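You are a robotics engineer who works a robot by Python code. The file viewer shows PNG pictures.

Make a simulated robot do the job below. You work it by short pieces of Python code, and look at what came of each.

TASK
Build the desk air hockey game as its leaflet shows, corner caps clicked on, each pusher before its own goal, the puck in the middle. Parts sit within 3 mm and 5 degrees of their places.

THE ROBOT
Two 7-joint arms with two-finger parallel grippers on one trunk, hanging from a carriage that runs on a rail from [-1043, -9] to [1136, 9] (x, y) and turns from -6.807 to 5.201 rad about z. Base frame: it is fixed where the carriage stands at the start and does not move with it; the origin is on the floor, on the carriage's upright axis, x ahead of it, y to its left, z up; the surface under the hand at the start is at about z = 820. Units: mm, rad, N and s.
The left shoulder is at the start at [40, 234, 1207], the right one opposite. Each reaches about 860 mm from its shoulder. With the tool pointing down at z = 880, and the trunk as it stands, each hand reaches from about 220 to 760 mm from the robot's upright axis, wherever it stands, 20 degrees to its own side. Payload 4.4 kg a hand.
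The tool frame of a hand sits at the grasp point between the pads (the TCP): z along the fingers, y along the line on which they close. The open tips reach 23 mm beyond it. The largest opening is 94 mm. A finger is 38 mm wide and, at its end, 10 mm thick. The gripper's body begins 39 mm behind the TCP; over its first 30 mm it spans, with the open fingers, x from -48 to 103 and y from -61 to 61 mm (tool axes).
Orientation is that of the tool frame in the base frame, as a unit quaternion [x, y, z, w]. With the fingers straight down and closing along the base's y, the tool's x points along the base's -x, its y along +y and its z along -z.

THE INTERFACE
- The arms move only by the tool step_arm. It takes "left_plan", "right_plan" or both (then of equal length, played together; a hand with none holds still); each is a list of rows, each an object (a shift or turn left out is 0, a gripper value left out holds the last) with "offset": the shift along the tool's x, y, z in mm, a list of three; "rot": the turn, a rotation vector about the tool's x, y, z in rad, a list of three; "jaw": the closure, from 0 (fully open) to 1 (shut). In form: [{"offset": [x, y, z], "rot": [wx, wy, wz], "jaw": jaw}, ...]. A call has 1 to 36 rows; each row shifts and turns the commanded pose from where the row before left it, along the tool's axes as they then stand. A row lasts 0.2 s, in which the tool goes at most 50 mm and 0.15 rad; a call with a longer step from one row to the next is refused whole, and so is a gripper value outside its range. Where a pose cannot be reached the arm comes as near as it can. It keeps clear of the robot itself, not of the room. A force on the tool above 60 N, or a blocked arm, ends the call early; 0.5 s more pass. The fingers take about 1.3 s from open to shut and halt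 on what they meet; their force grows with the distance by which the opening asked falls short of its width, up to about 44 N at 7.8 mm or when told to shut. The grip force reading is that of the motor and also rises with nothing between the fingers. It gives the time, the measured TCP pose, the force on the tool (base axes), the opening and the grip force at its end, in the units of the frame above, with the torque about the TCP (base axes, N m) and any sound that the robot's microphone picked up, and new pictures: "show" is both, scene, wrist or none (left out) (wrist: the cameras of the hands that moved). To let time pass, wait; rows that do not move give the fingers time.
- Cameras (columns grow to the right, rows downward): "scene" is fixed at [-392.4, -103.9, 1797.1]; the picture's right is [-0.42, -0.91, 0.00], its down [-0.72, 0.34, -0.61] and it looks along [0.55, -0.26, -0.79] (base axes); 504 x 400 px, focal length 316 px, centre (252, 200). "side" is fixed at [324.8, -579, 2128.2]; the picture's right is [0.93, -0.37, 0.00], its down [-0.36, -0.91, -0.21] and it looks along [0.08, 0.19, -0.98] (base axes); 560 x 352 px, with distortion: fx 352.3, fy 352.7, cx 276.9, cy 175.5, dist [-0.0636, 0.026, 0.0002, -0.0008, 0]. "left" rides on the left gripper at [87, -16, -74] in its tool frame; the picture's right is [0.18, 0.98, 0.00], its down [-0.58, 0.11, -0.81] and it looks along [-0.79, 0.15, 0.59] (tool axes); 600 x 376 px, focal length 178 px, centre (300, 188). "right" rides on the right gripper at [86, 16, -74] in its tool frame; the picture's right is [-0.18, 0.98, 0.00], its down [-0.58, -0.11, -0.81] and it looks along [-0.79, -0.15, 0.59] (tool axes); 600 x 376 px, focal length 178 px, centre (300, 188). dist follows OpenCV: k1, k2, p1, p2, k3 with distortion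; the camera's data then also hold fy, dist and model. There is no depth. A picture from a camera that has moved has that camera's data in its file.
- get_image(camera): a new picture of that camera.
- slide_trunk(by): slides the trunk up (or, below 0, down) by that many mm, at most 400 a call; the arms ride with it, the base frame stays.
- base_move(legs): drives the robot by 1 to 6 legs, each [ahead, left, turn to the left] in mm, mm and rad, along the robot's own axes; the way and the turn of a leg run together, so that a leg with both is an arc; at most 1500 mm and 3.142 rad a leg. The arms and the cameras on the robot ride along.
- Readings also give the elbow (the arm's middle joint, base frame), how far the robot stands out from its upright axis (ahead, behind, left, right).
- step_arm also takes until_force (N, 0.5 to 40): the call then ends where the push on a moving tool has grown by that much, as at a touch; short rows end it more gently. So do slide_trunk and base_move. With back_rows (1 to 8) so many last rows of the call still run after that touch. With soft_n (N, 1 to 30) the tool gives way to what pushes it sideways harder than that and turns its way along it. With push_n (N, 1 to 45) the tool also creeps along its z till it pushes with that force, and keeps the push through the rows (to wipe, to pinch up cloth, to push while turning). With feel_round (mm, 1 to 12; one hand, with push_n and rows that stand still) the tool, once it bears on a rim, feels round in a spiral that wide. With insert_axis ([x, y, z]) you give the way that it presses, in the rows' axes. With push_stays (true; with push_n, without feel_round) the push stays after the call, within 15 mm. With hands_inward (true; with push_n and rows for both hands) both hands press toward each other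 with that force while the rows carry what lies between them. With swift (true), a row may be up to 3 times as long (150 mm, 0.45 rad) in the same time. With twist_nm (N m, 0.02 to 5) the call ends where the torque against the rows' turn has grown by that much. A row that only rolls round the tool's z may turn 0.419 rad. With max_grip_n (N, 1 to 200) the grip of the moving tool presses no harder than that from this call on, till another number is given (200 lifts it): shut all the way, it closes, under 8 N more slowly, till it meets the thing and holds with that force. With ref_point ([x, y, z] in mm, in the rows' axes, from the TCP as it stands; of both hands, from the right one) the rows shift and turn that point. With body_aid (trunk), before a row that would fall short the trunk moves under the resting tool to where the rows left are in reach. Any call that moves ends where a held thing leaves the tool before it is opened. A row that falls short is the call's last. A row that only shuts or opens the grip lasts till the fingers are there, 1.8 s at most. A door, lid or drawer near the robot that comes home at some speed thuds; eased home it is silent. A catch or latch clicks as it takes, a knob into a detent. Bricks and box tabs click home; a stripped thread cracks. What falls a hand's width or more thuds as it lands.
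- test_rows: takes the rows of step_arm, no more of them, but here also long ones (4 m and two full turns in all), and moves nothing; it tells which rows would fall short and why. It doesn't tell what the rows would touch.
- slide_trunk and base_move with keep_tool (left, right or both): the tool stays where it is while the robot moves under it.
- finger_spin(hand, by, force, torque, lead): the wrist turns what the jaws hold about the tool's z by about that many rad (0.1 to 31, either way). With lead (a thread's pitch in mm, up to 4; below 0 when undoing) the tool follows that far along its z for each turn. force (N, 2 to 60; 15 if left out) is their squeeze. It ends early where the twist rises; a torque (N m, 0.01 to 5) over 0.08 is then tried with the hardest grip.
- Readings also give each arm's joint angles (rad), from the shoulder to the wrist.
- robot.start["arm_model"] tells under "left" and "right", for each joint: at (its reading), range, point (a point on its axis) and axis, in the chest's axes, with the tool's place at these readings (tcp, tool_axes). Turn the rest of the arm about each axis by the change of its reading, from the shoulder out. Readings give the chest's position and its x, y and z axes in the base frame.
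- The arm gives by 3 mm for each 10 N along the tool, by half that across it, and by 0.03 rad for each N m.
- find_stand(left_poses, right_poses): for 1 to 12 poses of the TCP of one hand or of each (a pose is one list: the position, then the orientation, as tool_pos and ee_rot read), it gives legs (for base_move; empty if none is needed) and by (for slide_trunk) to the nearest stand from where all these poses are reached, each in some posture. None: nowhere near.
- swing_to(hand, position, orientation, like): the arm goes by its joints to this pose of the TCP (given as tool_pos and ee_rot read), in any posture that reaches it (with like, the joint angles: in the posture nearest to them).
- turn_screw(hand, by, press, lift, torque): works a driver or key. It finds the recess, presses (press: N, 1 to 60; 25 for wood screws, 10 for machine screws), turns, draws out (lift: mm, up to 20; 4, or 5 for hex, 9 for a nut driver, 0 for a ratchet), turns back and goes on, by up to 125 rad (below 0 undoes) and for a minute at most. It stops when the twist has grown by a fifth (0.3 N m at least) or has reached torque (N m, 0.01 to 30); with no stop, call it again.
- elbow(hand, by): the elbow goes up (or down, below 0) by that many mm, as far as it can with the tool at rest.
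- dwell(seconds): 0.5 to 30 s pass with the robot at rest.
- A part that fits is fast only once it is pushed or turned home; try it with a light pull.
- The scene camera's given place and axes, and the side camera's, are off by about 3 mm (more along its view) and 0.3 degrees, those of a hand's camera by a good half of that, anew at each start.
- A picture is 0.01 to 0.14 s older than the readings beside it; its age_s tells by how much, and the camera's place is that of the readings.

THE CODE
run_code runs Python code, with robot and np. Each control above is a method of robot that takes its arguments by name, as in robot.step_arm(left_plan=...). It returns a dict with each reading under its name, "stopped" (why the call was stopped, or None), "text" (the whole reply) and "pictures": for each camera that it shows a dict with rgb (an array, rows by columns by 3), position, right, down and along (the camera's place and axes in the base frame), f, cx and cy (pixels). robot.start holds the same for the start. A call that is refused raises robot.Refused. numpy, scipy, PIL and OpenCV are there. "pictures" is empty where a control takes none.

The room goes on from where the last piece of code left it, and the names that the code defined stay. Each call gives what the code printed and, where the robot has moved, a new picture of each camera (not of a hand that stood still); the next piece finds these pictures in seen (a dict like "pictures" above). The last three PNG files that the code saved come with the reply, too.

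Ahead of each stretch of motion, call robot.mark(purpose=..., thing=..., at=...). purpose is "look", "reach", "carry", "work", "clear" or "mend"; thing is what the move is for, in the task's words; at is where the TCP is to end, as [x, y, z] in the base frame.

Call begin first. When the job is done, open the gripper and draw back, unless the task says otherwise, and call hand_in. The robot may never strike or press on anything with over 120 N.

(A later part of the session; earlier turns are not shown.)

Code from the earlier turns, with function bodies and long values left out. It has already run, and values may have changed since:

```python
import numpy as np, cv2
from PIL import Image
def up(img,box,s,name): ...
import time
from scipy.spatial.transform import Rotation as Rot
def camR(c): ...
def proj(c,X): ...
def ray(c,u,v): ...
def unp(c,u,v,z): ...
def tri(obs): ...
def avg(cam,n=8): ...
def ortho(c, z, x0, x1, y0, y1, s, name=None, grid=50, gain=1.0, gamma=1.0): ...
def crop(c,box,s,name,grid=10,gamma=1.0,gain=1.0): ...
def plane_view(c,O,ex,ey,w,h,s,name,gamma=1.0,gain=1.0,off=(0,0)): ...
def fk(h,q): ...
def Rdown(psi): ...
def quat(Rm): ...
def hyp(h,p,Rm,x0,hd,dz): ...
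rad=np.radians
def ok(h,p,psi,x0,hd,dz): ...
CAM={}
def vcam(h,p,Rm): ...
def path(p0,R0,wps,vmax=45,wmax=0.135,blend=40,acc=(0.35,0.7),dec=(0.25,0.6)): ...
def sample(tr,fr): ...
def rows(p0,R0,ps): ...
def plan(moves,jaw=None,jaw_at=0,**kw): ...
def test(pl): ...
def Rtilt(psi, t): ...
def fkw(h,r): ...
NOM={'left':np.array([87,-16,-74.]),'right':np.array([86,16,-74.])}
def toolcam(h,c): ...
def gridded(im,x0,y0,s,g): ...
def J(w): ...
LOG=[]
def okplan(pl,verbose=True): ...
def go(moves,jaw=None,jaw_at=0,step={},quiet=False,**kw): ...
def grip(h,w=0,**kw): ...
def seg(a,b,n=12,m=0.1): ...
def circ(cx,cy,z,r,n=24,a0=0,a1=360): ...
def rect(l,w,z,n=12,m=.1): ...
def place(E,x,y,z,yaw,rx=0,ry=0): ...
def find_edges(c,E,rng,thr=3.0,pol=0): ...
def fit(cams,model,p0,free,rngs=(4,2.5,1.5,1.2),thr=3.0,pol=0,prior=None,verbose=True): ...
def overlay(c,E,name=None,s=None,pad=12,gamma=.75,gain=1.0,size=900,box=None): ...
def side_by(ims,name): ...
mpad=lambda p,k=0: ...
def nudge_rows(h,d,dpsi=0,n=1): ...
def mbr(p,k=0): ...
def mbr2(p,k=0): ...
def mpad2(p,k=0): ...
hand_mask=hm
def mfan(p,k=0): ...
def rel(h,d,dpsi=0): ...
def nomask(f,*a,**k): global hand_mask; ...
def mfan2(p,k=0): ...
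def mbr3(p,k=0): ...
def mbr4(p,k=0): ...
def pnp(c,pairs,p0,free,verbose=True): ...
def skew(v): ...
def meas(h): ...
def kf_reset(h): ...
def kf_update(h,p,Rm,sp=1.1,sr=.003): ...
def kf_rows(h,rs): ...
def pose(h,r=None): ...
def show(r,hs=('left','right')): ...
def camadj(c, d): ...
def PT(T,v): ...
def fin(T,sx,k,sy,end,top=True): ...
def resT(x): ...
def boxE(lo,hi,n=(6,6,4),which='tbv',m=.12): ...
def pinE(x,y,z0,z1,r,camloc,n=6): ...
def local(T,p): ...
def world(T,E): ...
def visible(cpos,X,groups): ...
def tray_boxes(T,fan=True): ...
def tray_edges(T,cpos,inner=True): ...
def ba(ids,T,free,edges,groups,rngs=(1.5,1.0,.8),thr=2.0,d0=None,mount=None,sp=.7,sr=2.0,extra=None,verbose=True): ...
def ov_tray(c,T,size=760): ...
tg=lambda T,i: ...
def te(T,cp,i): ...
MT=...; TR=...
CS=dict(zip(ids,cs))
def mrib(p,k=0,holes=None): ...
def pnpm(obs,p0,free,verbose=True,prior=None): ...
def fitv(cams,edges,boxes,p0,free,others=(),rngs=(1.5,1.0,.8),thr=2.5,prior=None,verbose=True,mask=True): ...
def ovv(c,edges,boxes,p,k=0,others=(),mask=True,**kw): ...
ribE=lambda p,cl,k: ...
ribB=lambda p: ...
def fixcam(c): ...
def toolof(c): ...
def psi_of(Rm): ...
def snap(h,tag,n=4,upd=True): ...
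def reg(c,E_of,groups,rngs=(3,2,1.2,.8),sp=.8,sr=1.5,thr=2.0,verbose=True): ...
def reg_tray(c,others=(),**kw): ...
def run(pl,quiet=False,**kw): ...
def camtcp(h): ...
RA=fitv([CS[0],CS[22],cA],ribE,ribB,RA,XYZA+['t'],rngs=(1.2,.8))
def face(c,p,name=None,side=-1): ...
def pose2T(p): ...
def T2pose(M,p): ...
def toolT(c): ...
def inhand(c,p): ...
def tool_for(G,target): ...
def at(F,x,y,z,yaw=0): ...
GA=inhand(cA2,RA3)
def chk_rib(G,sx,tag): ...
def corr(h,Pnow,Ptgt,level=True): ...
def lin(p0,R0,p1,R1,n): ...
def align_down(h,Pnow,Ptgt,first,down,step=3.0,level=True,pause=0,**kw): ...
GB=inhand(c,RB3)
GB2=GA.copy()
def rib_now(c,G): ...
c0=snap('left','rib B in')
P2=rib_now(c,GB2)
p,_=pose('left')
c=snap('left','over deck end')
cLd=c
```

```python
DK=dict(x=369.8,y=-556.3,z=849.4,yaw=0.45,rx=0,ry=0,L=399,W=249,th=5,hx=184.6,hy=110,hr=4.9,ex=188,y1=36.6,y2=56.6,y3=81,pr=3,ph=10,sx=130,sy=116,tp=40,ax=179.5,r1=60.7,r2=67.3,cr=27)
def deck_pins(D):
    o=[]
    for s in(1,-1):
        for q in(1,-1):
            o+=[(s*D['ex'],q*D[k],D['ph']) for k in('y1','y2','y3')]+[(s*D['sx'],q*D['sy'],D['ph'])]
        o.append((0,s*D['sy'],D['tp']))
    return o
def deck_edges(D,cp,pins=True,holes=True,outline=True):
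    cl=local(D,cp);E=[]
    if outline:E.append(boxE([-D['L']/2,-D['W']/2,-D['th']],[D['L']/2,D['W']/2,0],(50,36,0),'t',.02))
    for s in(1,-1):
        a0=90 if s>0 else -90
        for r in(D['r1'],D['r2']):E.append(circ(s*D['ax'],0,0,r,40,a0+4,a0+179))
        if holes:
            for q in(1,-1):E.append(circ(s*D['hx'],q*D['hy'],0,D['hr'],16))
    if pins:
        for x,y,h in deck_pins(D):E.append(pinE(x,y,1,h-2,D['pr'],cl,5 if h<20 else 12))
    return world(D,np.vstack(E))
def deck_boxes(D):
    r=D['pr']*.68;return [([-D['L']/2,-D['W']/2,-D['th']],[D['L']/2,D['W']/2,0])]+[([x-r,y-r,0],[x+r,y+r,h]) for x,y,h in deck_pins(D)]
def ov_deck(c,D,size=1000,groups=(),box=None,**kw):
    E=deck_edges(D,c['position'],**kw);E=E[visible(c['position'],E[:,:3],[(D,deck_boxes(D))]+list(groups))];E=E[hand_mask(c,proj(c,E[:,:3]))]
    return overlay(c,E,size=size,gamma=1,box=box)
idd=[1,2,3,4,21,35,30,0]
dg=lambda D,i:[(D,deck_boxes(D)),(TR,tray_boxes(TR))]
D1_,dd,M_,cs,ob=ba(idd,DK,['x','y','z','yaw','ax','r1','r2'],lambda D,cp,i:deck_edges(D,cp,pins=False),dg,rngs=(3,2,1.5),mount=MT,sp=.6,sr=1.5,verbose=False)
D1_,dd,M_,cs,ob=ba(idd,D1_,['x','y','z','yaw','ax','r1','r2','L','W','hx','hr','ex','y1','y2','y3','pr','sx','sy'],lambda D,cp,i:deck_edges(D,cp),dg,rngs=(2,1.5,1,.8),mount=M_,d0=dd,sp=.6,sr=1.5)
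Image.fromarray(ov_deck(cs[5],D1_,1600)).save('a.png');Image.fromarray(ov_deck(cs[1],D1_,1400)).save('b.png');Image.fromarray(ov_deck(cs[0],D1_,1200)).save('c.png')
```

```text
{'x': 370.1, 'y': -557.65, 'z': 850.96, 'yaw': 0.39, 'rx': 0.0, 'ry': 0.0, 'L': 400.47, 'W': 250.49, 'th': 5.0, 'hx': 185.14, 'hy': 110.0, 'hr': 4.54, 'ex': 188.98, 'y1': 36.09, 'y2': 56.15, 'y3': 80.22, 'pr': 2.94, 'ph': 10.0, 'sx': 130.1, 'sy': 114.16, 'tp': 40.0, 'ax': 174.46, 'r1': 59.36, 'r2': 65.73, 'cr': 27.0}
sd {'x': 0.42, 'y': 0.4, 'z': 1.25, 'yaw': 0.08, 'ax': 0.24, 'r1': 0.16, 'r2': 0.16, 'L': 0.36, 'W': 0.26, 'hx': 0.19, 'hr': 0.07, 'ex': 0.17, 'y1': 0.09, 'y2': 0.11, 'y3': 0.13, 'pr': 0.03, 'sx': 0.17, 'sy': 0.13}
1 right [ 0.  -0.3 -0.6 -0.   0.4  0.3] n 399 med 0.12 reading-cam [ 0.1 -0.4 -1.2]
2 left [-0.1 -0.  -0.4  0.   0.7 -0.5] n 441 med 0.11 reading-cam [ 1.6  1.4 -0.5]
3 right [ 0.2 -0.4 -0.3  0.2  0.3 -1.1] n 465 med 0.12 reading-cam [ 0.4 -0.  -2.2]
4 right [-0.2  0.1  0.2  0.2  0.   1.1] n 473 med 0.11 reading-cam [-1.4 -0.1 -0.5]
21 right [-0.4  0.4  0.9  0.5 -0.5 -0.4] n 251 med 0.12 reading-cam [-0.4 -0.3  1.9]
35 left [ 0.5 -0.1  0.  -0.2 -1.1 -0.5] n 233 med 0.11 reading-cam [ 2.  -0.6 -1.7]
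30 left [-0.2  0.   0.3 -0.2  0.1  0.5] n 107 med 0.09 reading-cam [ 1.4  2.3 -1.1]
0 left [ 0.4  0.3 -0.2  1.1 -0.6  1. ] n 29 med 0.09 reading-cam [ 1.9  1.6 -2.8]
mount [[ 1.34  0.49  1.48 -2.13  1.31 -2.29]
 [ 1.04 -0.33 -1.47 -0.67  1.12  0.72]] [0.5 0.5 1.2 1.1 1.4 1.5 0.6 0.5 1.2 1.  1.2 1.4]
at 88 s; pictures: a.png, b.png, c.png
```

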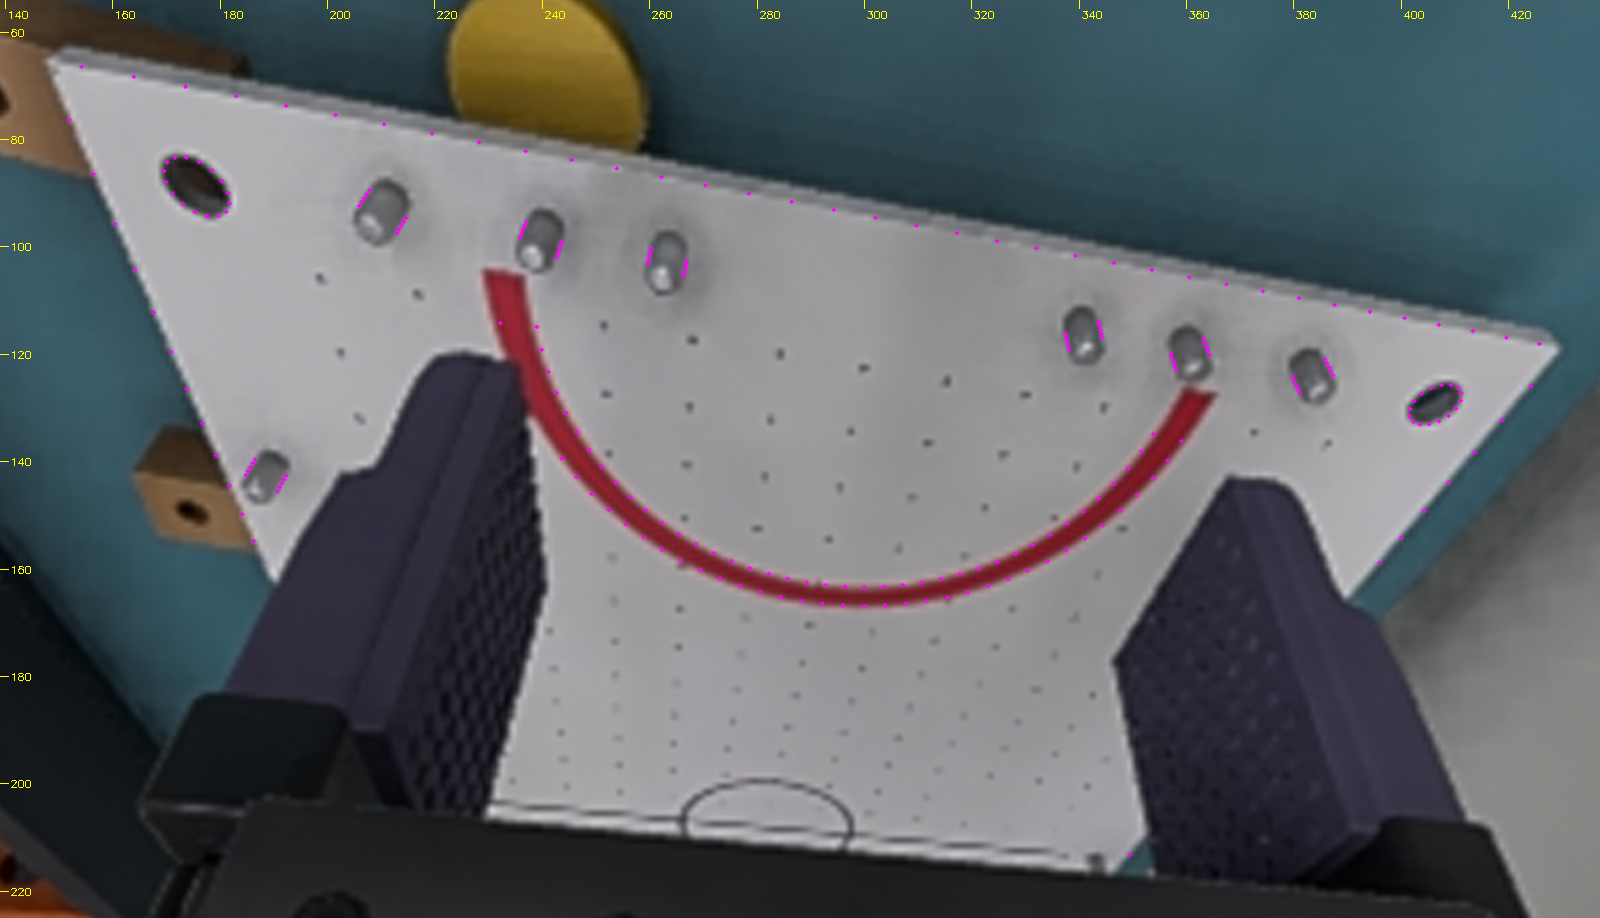

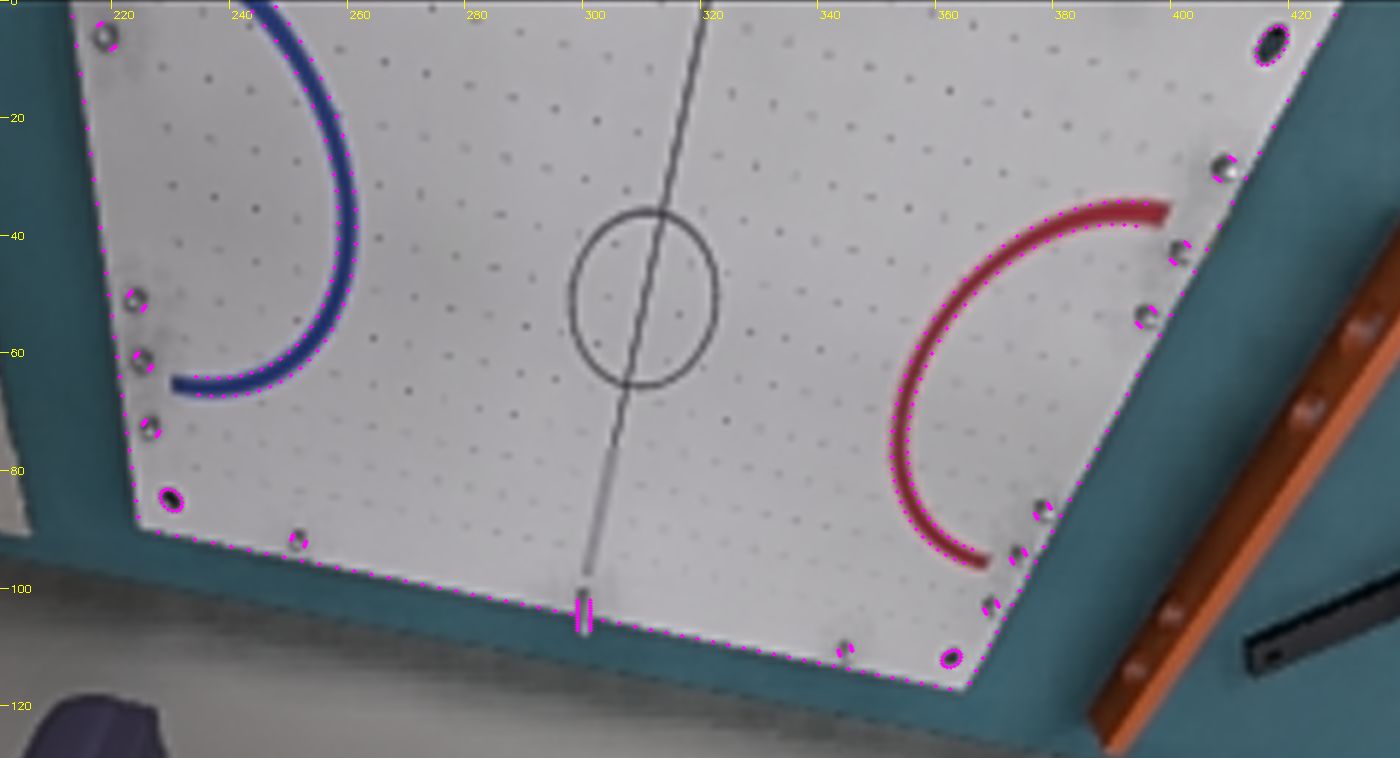

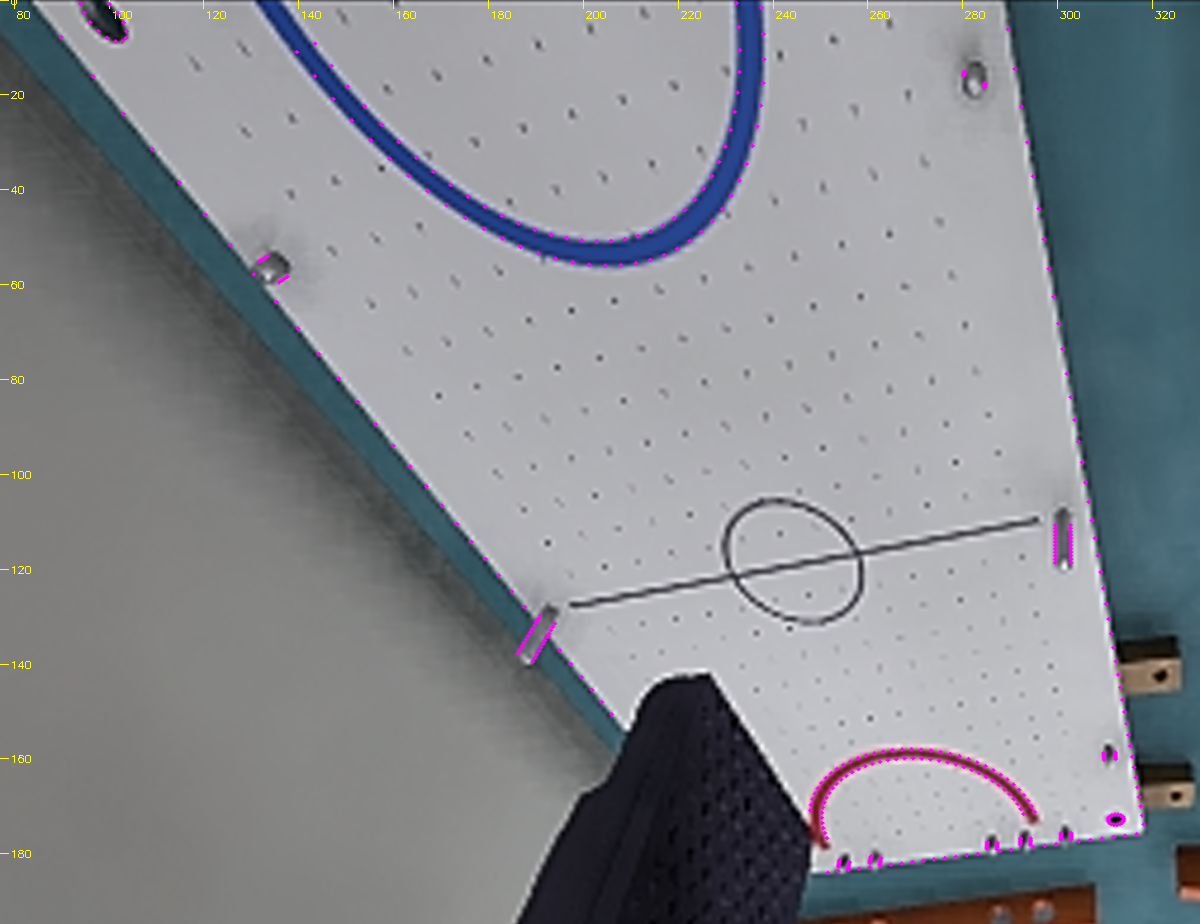

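```python
def deck_edges(D,cp,pins=True,holes=True,outline=True):
    cl=local(D,cp);E=[]
    if outline:E.append(boxE([-D['L']/2,-D['W']/2,-D['th']],[D['L']/2,D['W']/2,0],(50,36,0),'t',.02))
    for s in(1,-1):
        a0=90 if s>0 else -90
        for r in(D['r1'],D['r2']):
            A=circ(0,0,0,r,40,a0+4,a0+179);A[:,0]*=D['el'];A[:,3]*=D['el'];A[:,0]+=s*D['ax'];E.append(A)
        if holes:
            for q in(1,-1):E.append(circ(s*D['hx'],q*D['hy'],0,D['hr'],16))
    if pins:
        for x,y,h in deck_pins(D):E.append(pinE(x,y,1,h-2,D['pr'],cl,5 if h<20 else 12))
    return world(D,np.vstack(E))
DK=dict(D1_,z=849.4,el=1.1,ax=181,r1=60,r2=66.3,hx=185,hy=110,ex=189,y1=36,y2=56,y3=80,sx=130,sy=114)
def split(Q): return {k[2:]:v for k,v in Q.items() if k[:2]=='T_'},{k[2:]:v for k,v in Q.items() if k[:2]=='D_'}
def ribs_on(i): return [(at(TR,s*99.6,0,48),[([-5,-112,-36],[5,112,0])]) for s,j in((1,29),(-1,34)) if i>j]
def qe(Q,cp,i):
    T,D=split(Q);return np.vstack([tray_edges(T,cp),deck_edges(D,cp)])
def qg(Q,i):
    T,D=split(Q);g=[(T,tray_boxes(T,i>19)),(D,deck_boxes(D))]+ribs_on(i)
    if i in(25,32):
        c=fixcam(LOG[i]);P_=T2pose(toolT(c)@GA,RA);g.append((P_,ribB(P_)))
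    return g
Q={**{'T_'+k:v for k,v in dict(TR,px=185,py=110).items()},**{'D_'+k:v for k,v in DK.items()}}
idq=[0,1,2,3,4,5,13,14,21,22,23,25,30,32,35]
t=time.time()
Q,dq,Mq,cs,ob=ba(idq,Q,['T_x','T_y','T_yaw','D_x','D_y','D_z','D_yaw','D_ax','D_r1','D_r2','D_el'],qe,qg,rngs=(2.5,1.5),mount=MT,sp=.55,sr=1.3,verbose=False)
Q,dq,Mq,cs,ob=ba(idq,Q,['T_x','T_y','T_yaw','T_L','T_W','T_t','T_zf','T_zb','T_a','T_zt','T_cb','D_x','D_y','D_z','D_yaw','D_ax','D_r1','D_r2','D_el','D_L','D_W','D_hr'],qe,qg,rngs=(1,.8),mount=Mq,d0=dq,sp=.55,sr=1.3)
print(time.time()-t)
```

```text
{'T_x': 386.7, 'T_y': -226.77, 'T_z': 820.0, 'T_yaw': 2.6, 'T_L': 399.07, 'T_W': 249.66, 'T_H': 55.0, 'T_t': 11.69, 'T_zf': 11.71, 'T_px': 185.0, 'T_py': 110.0, 'T_zp': 74.0, 'T_a': 99.87, 'T_g': 11.34, 'T_ft': 3.78, 'T_fd': 11.64, 'T_zt': 43.08, 'T_zb': 34.29, 'T_cb': 26.76, 'T_pr': 3.98, 'D_x': 370.41, 'D_y': -557.14, 'D_z': 850.05, 'D_yaw': 0.41, 'D_rx': 0.0, 'D_ry': 0.0, 'D_L': 400.19, 'D_W': 250.28, 'D_th': 5.0, 'D_hx': 185.0, 'D_hy': 110.0, 'D_hr': 4.55, 'D_ex': 189.0, 'D_y1': 36.0, 'D_y2': 56.0, 'D_y3': 80.0, 'D_pr': 2.94, 'D_ph': 10.0, 'D_sx': 130.0, 'D_sy': 114.0, 'D_tp': 40.0, 'D_ax': 179.31, 'D_r1': 60.56, 'D_r2': 66.82, 'D_cr': 27.0, 'D_el': 1.06}
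sd {'T_x': 0.26, 'T_y': 0.25, 'T_yaw': 0.05, 'T_L': 0.19, 'T_W': 0.18, 'T_t': 0.05, 'T_zf': 0.08, 'T_zb': 0.13, 'T_a': 0.08, 'T_zt': 0.09, 'T_cb': 0.13, 'D_x': 0.31, 'D_y': 0.25, 'D_z': 0.09, 'D_yaw': 0.05, 'D_ax': 0.79, 'D_r1': 0.21, 'D_r2': 0.19, 'D_el': 0.01, 'D_L': 0.15, 'D_W': 0.18, 'D_hr': 0.06}
0 left [ 0.7  0.3 -0.5  1.6 -0.8  0.8] n 214 med 0.14 reading-cam [ 1.9  1.6 -2.8]
1 right [-0.4 -0.2 -0.7  0.1  0.2  0.7] n 828 med 0.12 reading-cam [ 0.1 -0.4 -1.2]
2 left [ 0.1  0.2 -0.4  0.6  0.   0.6] n 441 med 0.11 reading-cam [ 1.6  1.4 -0.5]
3 right [ 0.1  0.2 -0.5  0.6  0.6 -1.3] n 631 med 0.11 reading-cam [ 0.4 -0.  -2.2]
4 right [-0.1  0.4 -0.1  0.7  0.3  0.9] n 639 med 0.11 reading-cam [-1.4 -0.1 -0.5]
5 right [-0.8 -0.8  0.5 -1.1 -0.2 -0.6] n 339 med 0.13 reading-cam [-1.3 -1.2  0.2]
13 right [ 0.1 -0.4 -0.5 -0.2  1.2  0.4] n 185 med 0.15 reading-cam [-0.3 -0.4 -0.9]
14 right [-0.1  0.1  0.1  0.2 -0.4  0.6] n 394 med 0.17 reading-cam [-1.7  0.9 -0.4]
21 right [-0.4  0.7  1.1  1.5 -0.4 -0.6] n 561 med 0.13 reading-cam [-0.4 -0.3  1.9]
22 left [-0.6  0.3 -0.3  0.1 -0.6 -1.2] n 543 med 0.13 reading-cam [ 1.9  1.2 -1.2]
23 left [-0.1 -0.3  0.1  0.6 -0.8 -0. ] n 355 med 0.19 reading-cam [ 2.7 -0.4 -1.2]
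25 left [ 0.  -1.1  0.3  0.  -0.8  0.5] n 479 med 0.16 reading-cam [ 2.1 -0.2 -1. ]
30 left [-0.1  0.5  0.1 -0.3 -0.   0.4] n 107 med 0.14 reading-cam [ 1.4  2.3 -1.1]
32 left [ 0.2  0.1  0.6 -0.1  2.3 -0.3] n 266 med 0.15 reading-cam [ 1.4  0.5 -1. ]
35 left [ 1.2 -0.1 -0.1  0.9  0.2 -0.3] n 438 med 0.12 reading-cam [ 2.  -0.6 -1.7]
mount [[ 0.81  0.26  2.47 -1.9   2.08 -1.61]
 [ 0.67 -0.8  -0.31 -1.7   0.61 -0.54]] [0.3 0.3 0.2 0.6 0.6 0.9 0.3 0.3 0.3 0.6 0.6 0.9]
13.97856879234314
at 88 s; pictures: none, as the robot has not moved
```

```python
TR,DK=split(Q);MT=Mq.copy();CQ=dict(zip(idq,cs))
def fing_fit(h,idl):
    m=MT[0 if h=='left' else 1];Rc=CAM[h][1]@Rot.from_rotvec(m[3:]*.001).as_matrix().T
    cams=[dict(fl=LOG[i]['fl'],rgb=LOG[i]['rgb'],position=np.zeros(3),right=Rc[0],down=Rc[1],along=Rc[2],f=177.7,cx=300.,cy=188.) for i in idl]
    def model(p,k):
        w=LOG[idl[k]]['w']/2+p['dw'];E=[]
        for s in(1,-1):E+=[seg([-17,s*w,23],[17,s*w,23],14),seg([-19,s*w,20],[-19,s*w,-8],14)]
        E=np.vstack(E);E[:,:3]-=[p['x'],p['y'],p['z']];return E
    t=NOM[h]+m[:3];p=fit(cams,model,dict(x=t[0],y=t[1],z=t[2],dw=0),['x','y','z'],rngs=(2.5,1.5,1),thr=5)
    p2=fit(cams,model,p,['x','y','z','dw'],rngs=(1,1),thr=5)
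    print('  from the joint fit',t.round(2));return overlay(cams[0],model(p,0),size=760)
side_by([fing_fit('left',[35,2,0,22]),fing_fit('right',[21,3,1,4,5,14])],'a.png')
```

```text
{'x': 84.82, 'y': -16.51, 'z': -71.54, 'dw': 0.0} n 224 med 0.14
{'x': 85.34, 'y': -16.59, 'z': -71.99, 'dw': 0.21} n 224 med 0.12
  from the joint fit [ 87.31 -15.84 -71.53]
{'x': 85.37, 'y': 15.84, 'z': -73.25, 'dw': 0.0} n 336 med 0.11
{'x': 85.64, 'y': 15.88, 'z': -73.51, 'dw': 0.11} n 336 med 0.11
  from the joint fit [ 87.17  15.3  -74.31]
at 88 s; pictures: a.png
```

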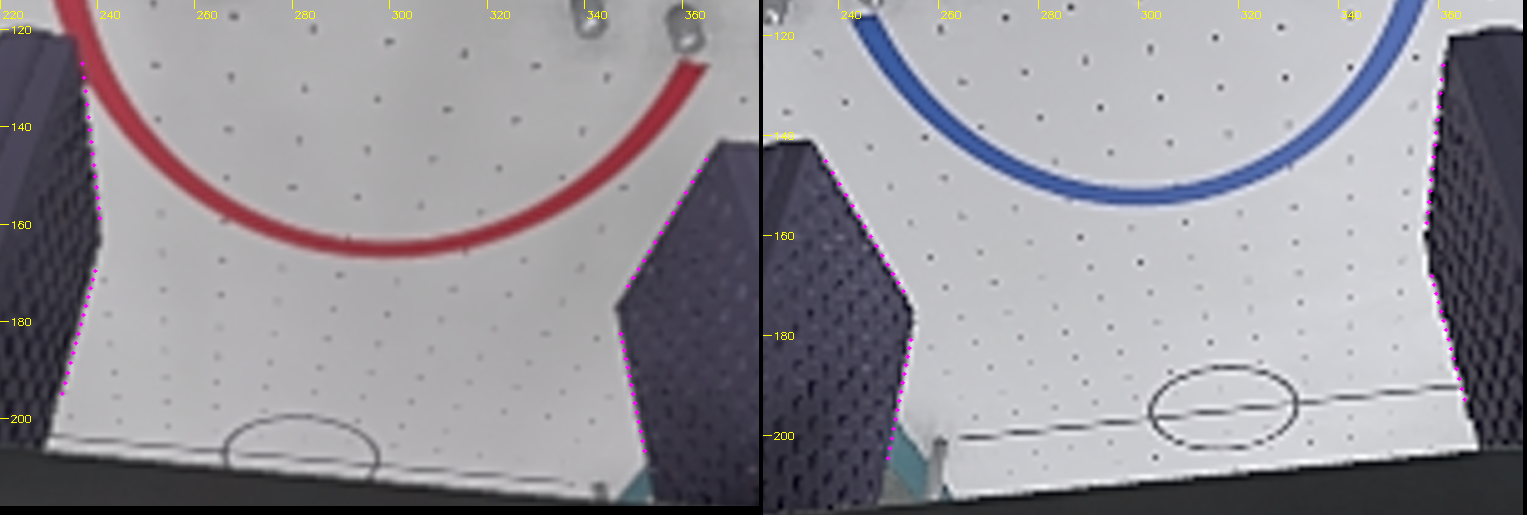

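```python
CT={'left':np.array([86.5,-16.5,-72.3]),'right':np.array([86.8,15.85,-74.0])}
def toolof(c):
    h=c['hand'];m=MT[0 if h=='left' else 1];Rc=CAM[h][1]@Rot.from_rotvec(m[3:]*.001).as_matrix().T
    U,_,Vt=np.linalg.svd(camR(c).T@Rc);Rm=U@Vt;return c['position']-Rm@CT[h],Rm
def reg_deck(c,D=None,others=(),**kw):
    D=D or DK;return reg(c,lambda cp:deck_edges(D,cp),[(D,deck_boxes(D))]+list(others),**kw)
def goto_true(h,c,p,Rm):
    """commanded pose that brings the tool, seen in c, to the true pose p,Rm"""
    tp,tR=toolof(c);kp,kR=pose(h);return kp+(np.array(p,float)-tp),Rm@tR.T@kR
GP={'left':(PT(DK,(189,0,0)),Rdown(rad(180+DK['yaw']))),'right':(PT(DK,(-189,0,0)),Rdown(rad(DK['yaw'])))}
cc={'left':reg_deck(snap('left','over deck end',upd=False)),'right':reg_deck(snap('right','over deck end',upd=False))}
mv={}
for h in GP:
    p,Rm=goto_true(h,cc[h],GP[h][0]+[0,0,38],GP[h][1]);mv[h]=[(p+[0,0,12],Rm),(p,Rm)]
robot.mark(purpose='reach',thing='deck',at=(GP['right'][0]+[0,0,24.5]).round(1).tolist())
r=go(mv,jaw={'left':J(82.3)},blend=10)
for h in GP:
    cc[h]=reg_deck(snap(h,'at deck pins'));tp,tR=toolof(cc[h]);print(h,'in deck',local(DK,tp).round(2))
side_by([ov_deck(cc[h],DK,790,box=(140,60,460,210)) for h in GP],'a.png')
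```

```text
snap 36 over deck end tcp [ 557.5 -552.6  935.8] psi -179.59 z [ 0.001 -0.002] | filter [ 558.3 -552.8  935.7]
  reg [ 1.   0.   0.1  0.1 -1.4  0.1] sd [0.2 0.2 0.2 1.  1.2 0.7] n 234 med 0.10 tcp [ 558.6 -552.6  935.8] psi -179.58 z [ 0.0024 -0.0019]
snap 37 over deck end tcp [ 176.1 -555.5  964.7] psi 0.03 z [ 0.0002 -0.0008] | filter [ 175.1 -555.   965. ]
  reg [-1.3  1.2  0.1  1.   0.7 -0.3] sd [0.2 0.3 0.2 1.1 1.3 0.7] n 251 med 0.11 tcp [ 174.7 -554.3  964.8] psi 0.02 z [-0.0005  0.0001]
t 89.0 stopped: None
  left [559.9, -555.4, 885.9] psi -179.65 z [-0.008  0.006 -1.   ] F [0.3, 0.3, 0.5] T [-0.05, 0.02, 0.01] w 82.6 g 0.1
     q [1.124, 0.424, -1.735, 1.206, 1.293, -1.112, -0.707] elbow [762.7, -346.0, 1198.7]
  right [181.4, -558.8, 887.4] psi 0.57 z [-0.002  0.002 -1.   ] F [0.6, -0.9, 0.5] T [0.01, -0.01, -0.04] w 82.2 g 0.1
     q [0.867, 0.545, -1.265, 1.271, 1.026, -1.319, -0.852] elbow [-6.5, -307.8, 1145.8]
  off aim left [ 0.8  0.6 -2.1] [ 0.3   0.38 -0.13]
  off aim right [-0.4  0.5 -0.9] [0.18 0.15 0.03]
snap 38 at deck pins tcp [ 559.5 -555.7  887.1] psi -179.44 z [-0.0066  0.0051] | filter [ 559.3 -555.8  887.3]
  reg [ 0.2  0.7 -0.8  0.1 -2.1 -1.2] sd [0.1 0.2 0.2 0.8 1.2 0.8] n 177 med 0.14 tcp [ 559.8 -554.9  886.1] psi -179.51 z [-0.0045  0.0052]
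left in deck [189.38   0.9   36.02]
snap 39 at deck pins tcp [ 182.2 -558.3  888.1] psi 0.52 z [-0.001   0.0028] | filter [ 181.8 -558.8  888. ]
  reg [-0.6 -0.2 -0.3 -0.1  0.7  0.3] sd [0.1 0.2 0.2 0.9 1.2 0.8] n 181 med 0.15 tcp [ 181.6 -558.4  887.7] psi 0.54 z [-0.0017  0.0027]
right in deck [-1.8886e+02  8.0000e-02  3.7680e+01]
at 89 s; pictures: scene, right, left, side, a.png
```

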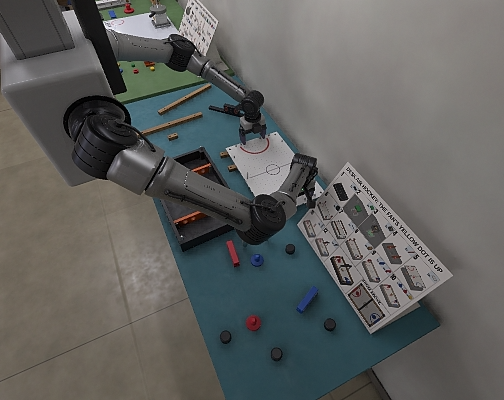

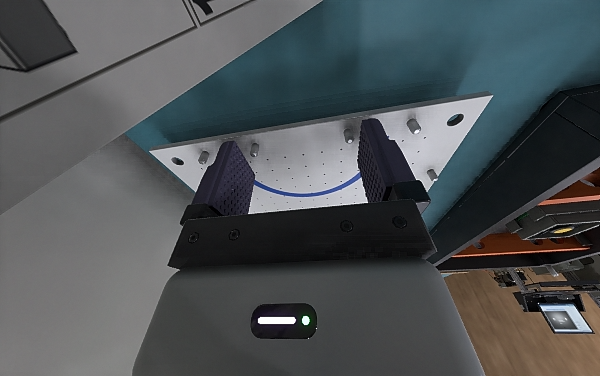

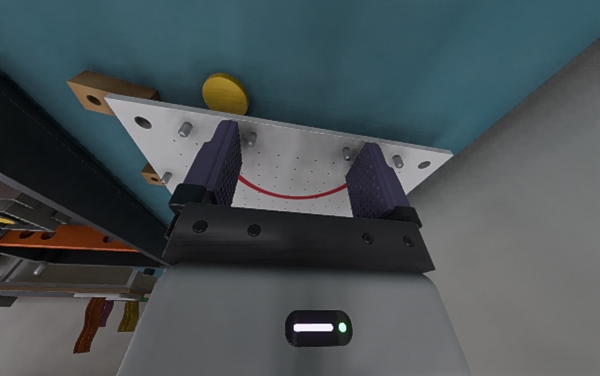

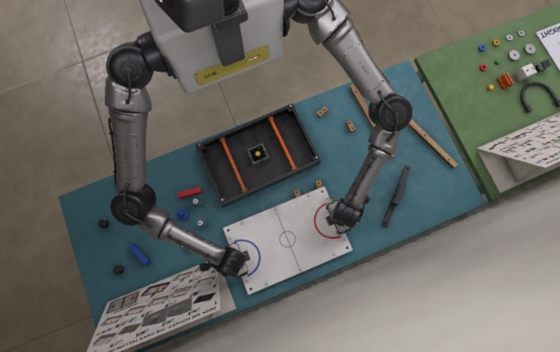

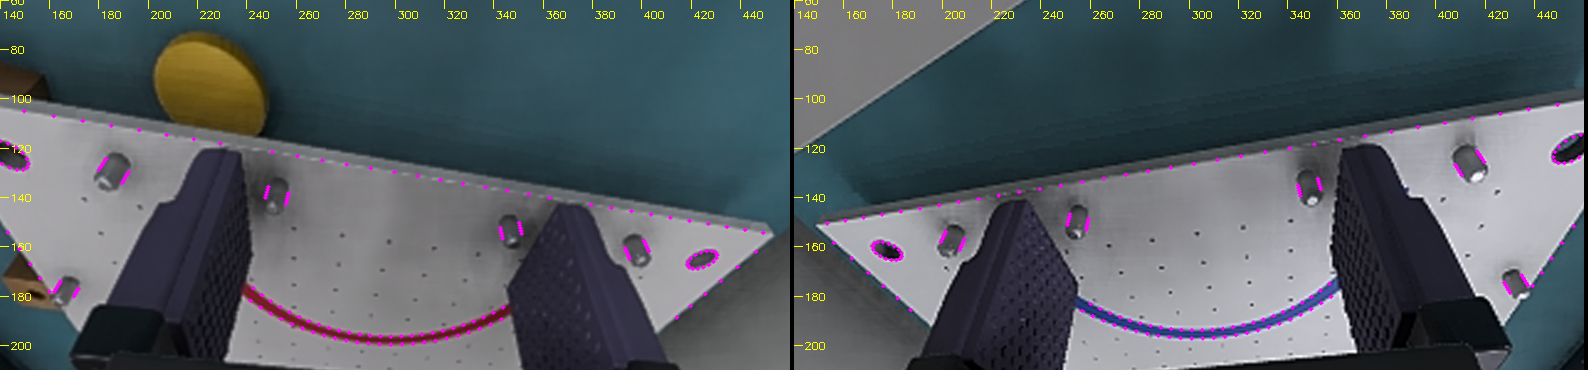

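```python
pl={}
for h in GP:
    p,Rm=goto_true(h,cc[h],GP[h][0]+[0,0,24.3],GP[h][1]);p0,R0=pose(h)
    pm=np.r_[p[:2],p0[2]-2];pl[h+'_plan']=rows(p0,R0,[(pm,Rm)]+lin(pm,Rm,p,Rm,4))
r=run(pl,until_force=3)
for h in GP:
    cc[h]=reg_deck(snap(h,'at deck pins'));tp,tR=toolof(cc[h]);print(h,'in deck',local(DK,tp).round(2).tolist())
side_by([ov_deck(cc[h],DK,790,box=(140,70,470,220)) for h in GP],'a.png')
```

```text
t 90.5 stopped: None
  left [558.8, -556.4, 876.2] psi -179.43 z [-0.     0.002 -1.   ] F [0.1, -0.7, 0.2] T [0.0, 0.0, -0.01] w 82.6 g 0.0
     q [1.108, 0.405, -1.737, 1.169, 1.283, -1.1, -0.717] elbow [751.3, -341.2, 1195.0]
  right [182.3, -559.1, 875.3] psi 0.46 z [-0.004  0.002 -1.   ] F [-0.2, 0.6, 0.2] T [0.0, 0.01, 0.04] w 82.2 g 0.1
     q [0.855, 0.531, -1.269, 1.234, 1.019, -1.295, -0.867] elbow [1.3, -306.7, 1142.0]
  off aim left [-0.1  0.3  0.7] [0.29 0.08 0.17]
  off aim right [ 0.6 -0.2  0.7] [0.23 0.3  0.04]
snap 40 at deck pins tcp [ 559.3 -556.3  875.6] psi -179.50 z [0.0011 0.0016] | filter [ 559.  -556.5  875.6]
  reg [ 0.2 -0.3  0.4 -0.2 -1.8 -0.6] sd [0.1 0.2 0.2 0.8 1.2 0.8] n 164 med 0.17 tcp [ 559.7 -556.6  875.9] psi -179.54 z [0.0029 0.0014]
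left in deck [189.29, -0.78, 25.84]
snap 41 at deck pins tcp [ 180.4 -560.5  875.7] psi 0.50 z [0.0005 0.0005] | filter [ 181.4 -559.2  875. ]
  reg [-0.6  1.6  0.2  1.1  1.3  0.1] sd [0.1 0.2 0.2 0.8 1.2 0.8] n 161 med 0.15 tcp [ 179.8 -558.8  875.8] psi 0.51 z [-0.0008  0.0016]
right in deck [-190.66, -0.29, 25.75]
at 91 s; pictures: scene, right, left, side, a.png
```

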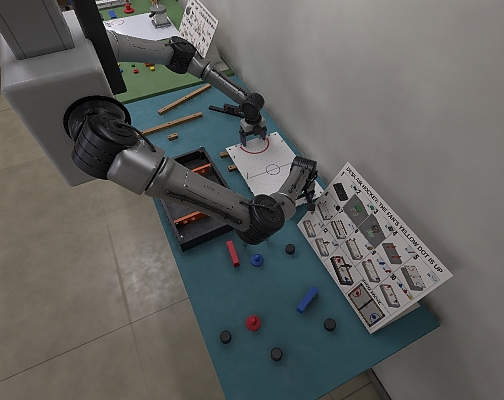

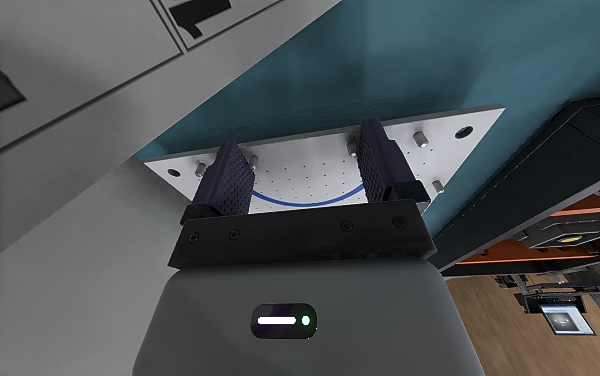

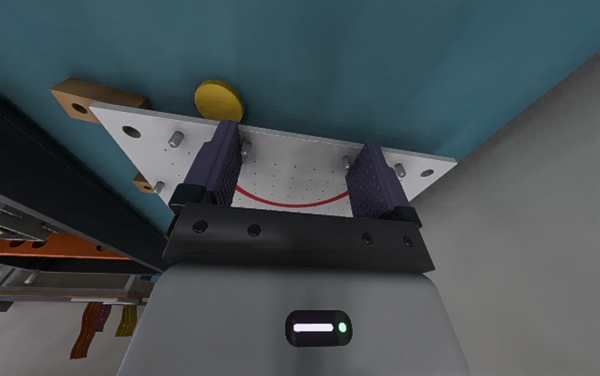

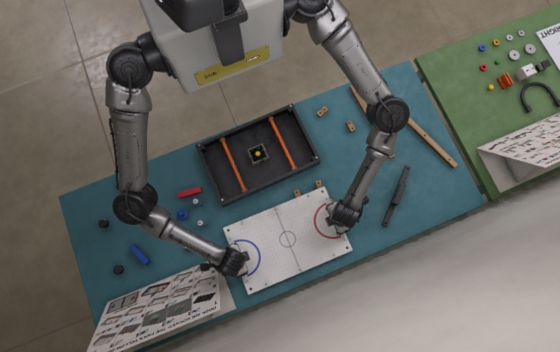

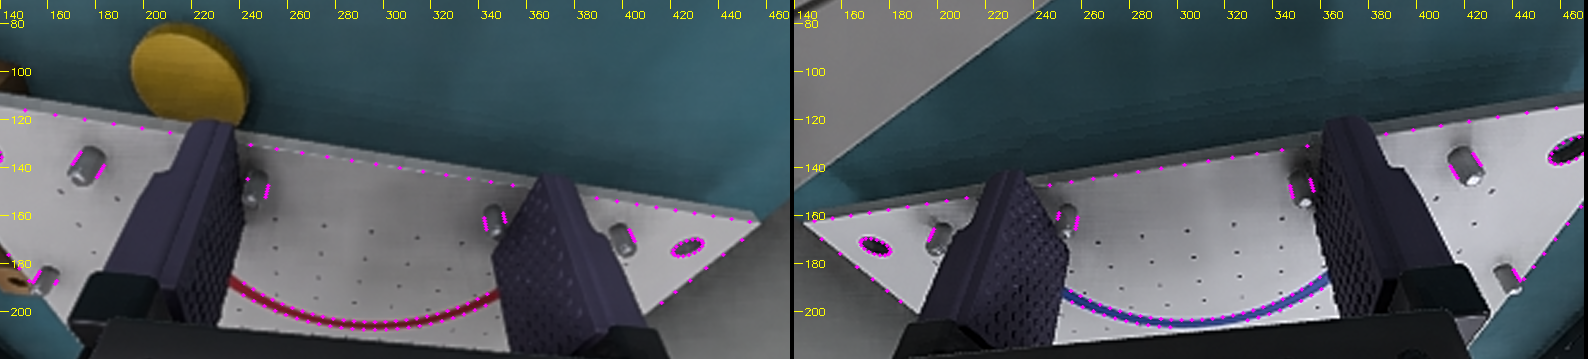

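```python
r=run({'left_plan':nudge_rows('left',[0,0.4,-2.1],0,2),'right_plan':nudge_rows('right',[0.5,0,-2.1],0,2)},until_force=3)
r=run({'left_plan':[{'jaw':1.0},{},{}],'right_plan':[{'jaw':1.0},{},{}]},max_grip_n=200)
GD={}
for h in GP:
    cc[h]=reg_deck(snap(h,'deck held'));tp,tR=toolof(cc[h]);print(h,'in deck',local(DK,tp).round(2).tolist());GD[h]=inhand(cc[h],DK)
side_by([ov_deck(cc[h],DK,790,box=(140,70,470,220)) for h in GP],'a.png')
```

```text
t 91.6 stopped: stopped in row 2 (left hand): the force on the tool changed by as much as was asked; the commanded pose now lies on the row's line, as far along as the tool got
  left [560.0, -556.1, 874.5] psi -179.43 z [ 0.  0. -1.] F [0.3, -0.1, -0.6] T [0.04, -0.02, -0.04] w 82.6 g 0.0
     q [1.107, 0.405, -1.737, 1.166, 1.283, -1.098, -0.719] elbow [752.0, -342.5, 1192.3]
  right [181.6, -557.8, 874.1] psi 0.46 z [-0.002 -0.    -1.   ] F [1.0, -0.5, 0.2] T [-0.01, -0.01, -0.02] w 82.2 g 0.1
     q [0.855, 0.529, -1.269, 1.23, 1.019, -1.293, -0.869] elbow [1.9, -308.2, 1141.9]
t 92.7 stopped: None
  left [560.0, -556.2, 874.6] psi -179.31 z [-0.     0.002 -1.   ] F [0.9, -0.3, 1.1] T [-0.01, -0.01, 0.0] w 77.4 g 43.8
     q [1.107, 0.405, -1.735, 1.166, 1.283, -1.098, -0.717] elbow [752.0, -342.5, 1192.3]
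  right [181.4, -557.5, 874.1] psi 0.46 z [ 0.004  0.    -1.   ] F [-0.2, -1.2, -0.1] T [0.29, -0.16, 0.08] w 77.2 g 43.5
     q [0.853, 0.531, -1.267, 1.232, 1.021, -1.292, -0.871] elbow [0.4, -306.7, 1141.1]
  >> left_mean force [0.03, 0.21, 0.25]
  >> right_mean force [0.06, -0.27, -0.07]
  off aim left [ 0.  -0.1  0.1] [0.23 0.08 0.25]
  off aim right [-0.2  0.3  0. ] [ 0.06 -0.22  0.02]
snap 42 deck held tcp [ 560.  -558.7  874.2] psi -179.36 z [0.0016 0.001 ] | filter [ 560.  -557.3  874.4]
  reg [-0.   2.9  0.6  1.2 -1.4 -0.9] sd [0.1 0.2 0.2 0.8 1.1 0.8] n 169 med 0.14 tcp [ 560.1 -555.7  874.7] psi -179.41 z [0.003  0.0023]
left in deck [189.7, 0.06, 24.6]
snap 43 deck held tcp [ 181.7 -559.1  875. ] psi 0.52 z [0.0027 0.0009] | filter [ 181.6 -558.3  874.5]
  reg [-1.2  0.6 -0.1  0.8  0.6  1.2] sd [0.1 0.2 0.2 0.8 1.2 0.8] n 164 med 0.16 tcp [ 180.4 -558.4  874.8] psi 0.59 z [0.0021 0.0017]
right in deck [-189.99, 0.12, 24.77]
at 93 s; pictures: scene, right, left, side, a.png
```

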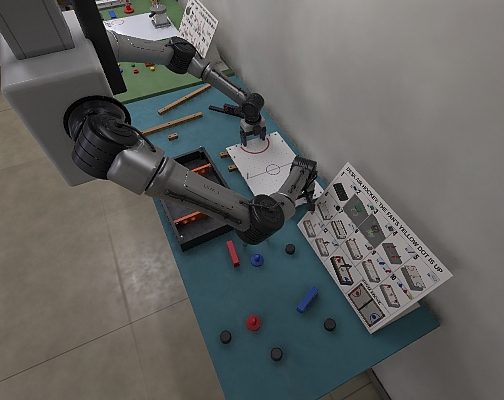

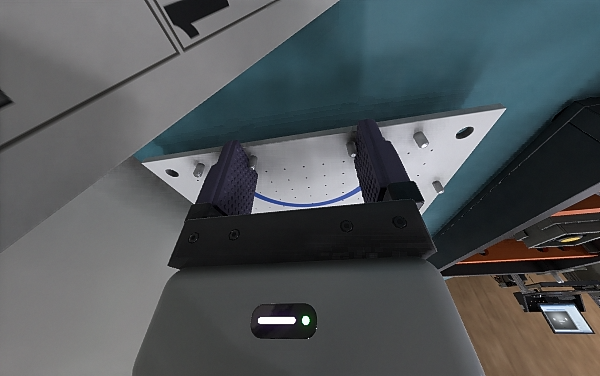

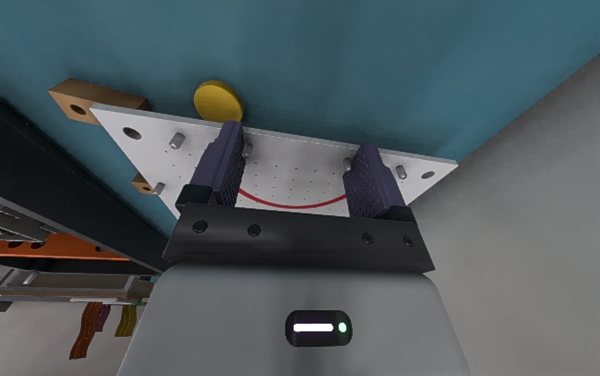

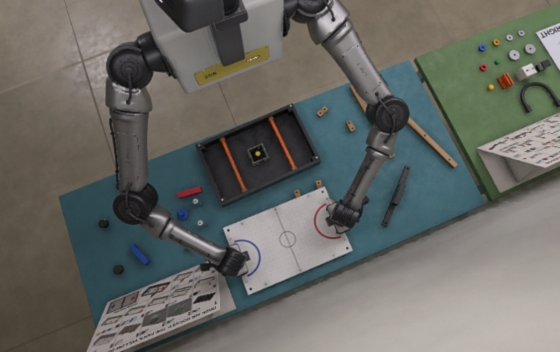

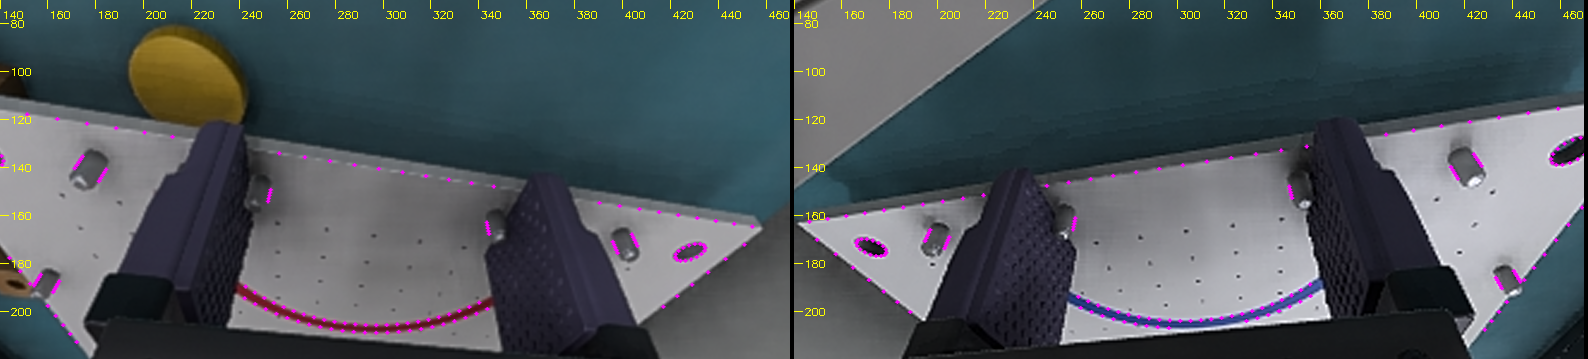

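```python
def both_plan(Pnow,wps,**kw):
    M0=pose2T(Pnow);tr,fr=path(M0[:3,3],M0[:3,:3],[(pose2T(w)[:3,3],pose2T(w)[:3,:3]) for w in wps],**kw)
    return both_rows(M0,sample(tr,fr))
def both_rows(M0,ps):
    pl={}
    for h in('left','right'):
        p,Rm=pose(h);o=[]
        for q,Q_ in ps:
            A=Q_@M0[:3,:3].T;o.append((q+A@(p-M0[:3,3]),A@Rm))
        pl[h+'_plan']=rows(p,Rm,o)
    return pl
DK0=dict(DK)
pl=both_plan(DK,[dict(DK,z=DK['z']+62)],vmax=16,acc=(.15,.3,.6))
assert okplan(pl)
robot.mark(purpose='carry',thing='deck',at=PT(TR,(-189,0,60+24.7)).round(1).tolist())
r=run(pl)
for h in GP: cc[h]=snap(h,'deck lifted')
DH={h:T2pose(toolT(cc[h])@GD[h],DK) for h in GP}
side_by([ov_deck(cc[h],DH[h],790,box=(100,20,500,230)) for h in GP],'a.png')
```

```text
t 94.5 stopped: None
  left [559.3, -554.9, 935.2] psi -179.43 z [ 0.008 -0.002 -1.   ] F [2.0, 0.4, -3.6] T [-0.12, -0.07, -0.03] w 77.4 g 43.5
     q [1.189, 0.475, -1.705, 1.335, 1.288, -1.203, -0.648] elbow [780.6, -347.9, 1223.1]
  right [181.7, -557.1, 934.4] psi 0.57 z [-0.002 -0.004 -1.   ] F [-2.6, -0.1, -2.9] T [0.1, -0.04, 0.0] w 77.2 g 43.2
     q [0.904, 0.593, -1.237, 1.393, 1.045, -1.412, -0.806] elbow [-22.5, -312.1, 1161.5]
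  off aim left [-0.7  2.4 -1.2] [-0.03 -0.39  0.1 ]
  off aim right [ 0.1  1.2 -2.1] [-0.19  0.17  0.12]
snap 44 deck lifted tcp [ 559.7 -557.3  934.9] psi -179.44 z [ 0.0078 -0.0029] | filter [ 559.8 -556.9  935.8]
snap 45 deck lifted tcp [ 181.7 -559.8  934.2] psi 0.47 z [-0.0023 -0.0017] | filter [ 181.7 -558.5  935.5]
at 94 s; pictures: scene, right, left, side, a.png
```

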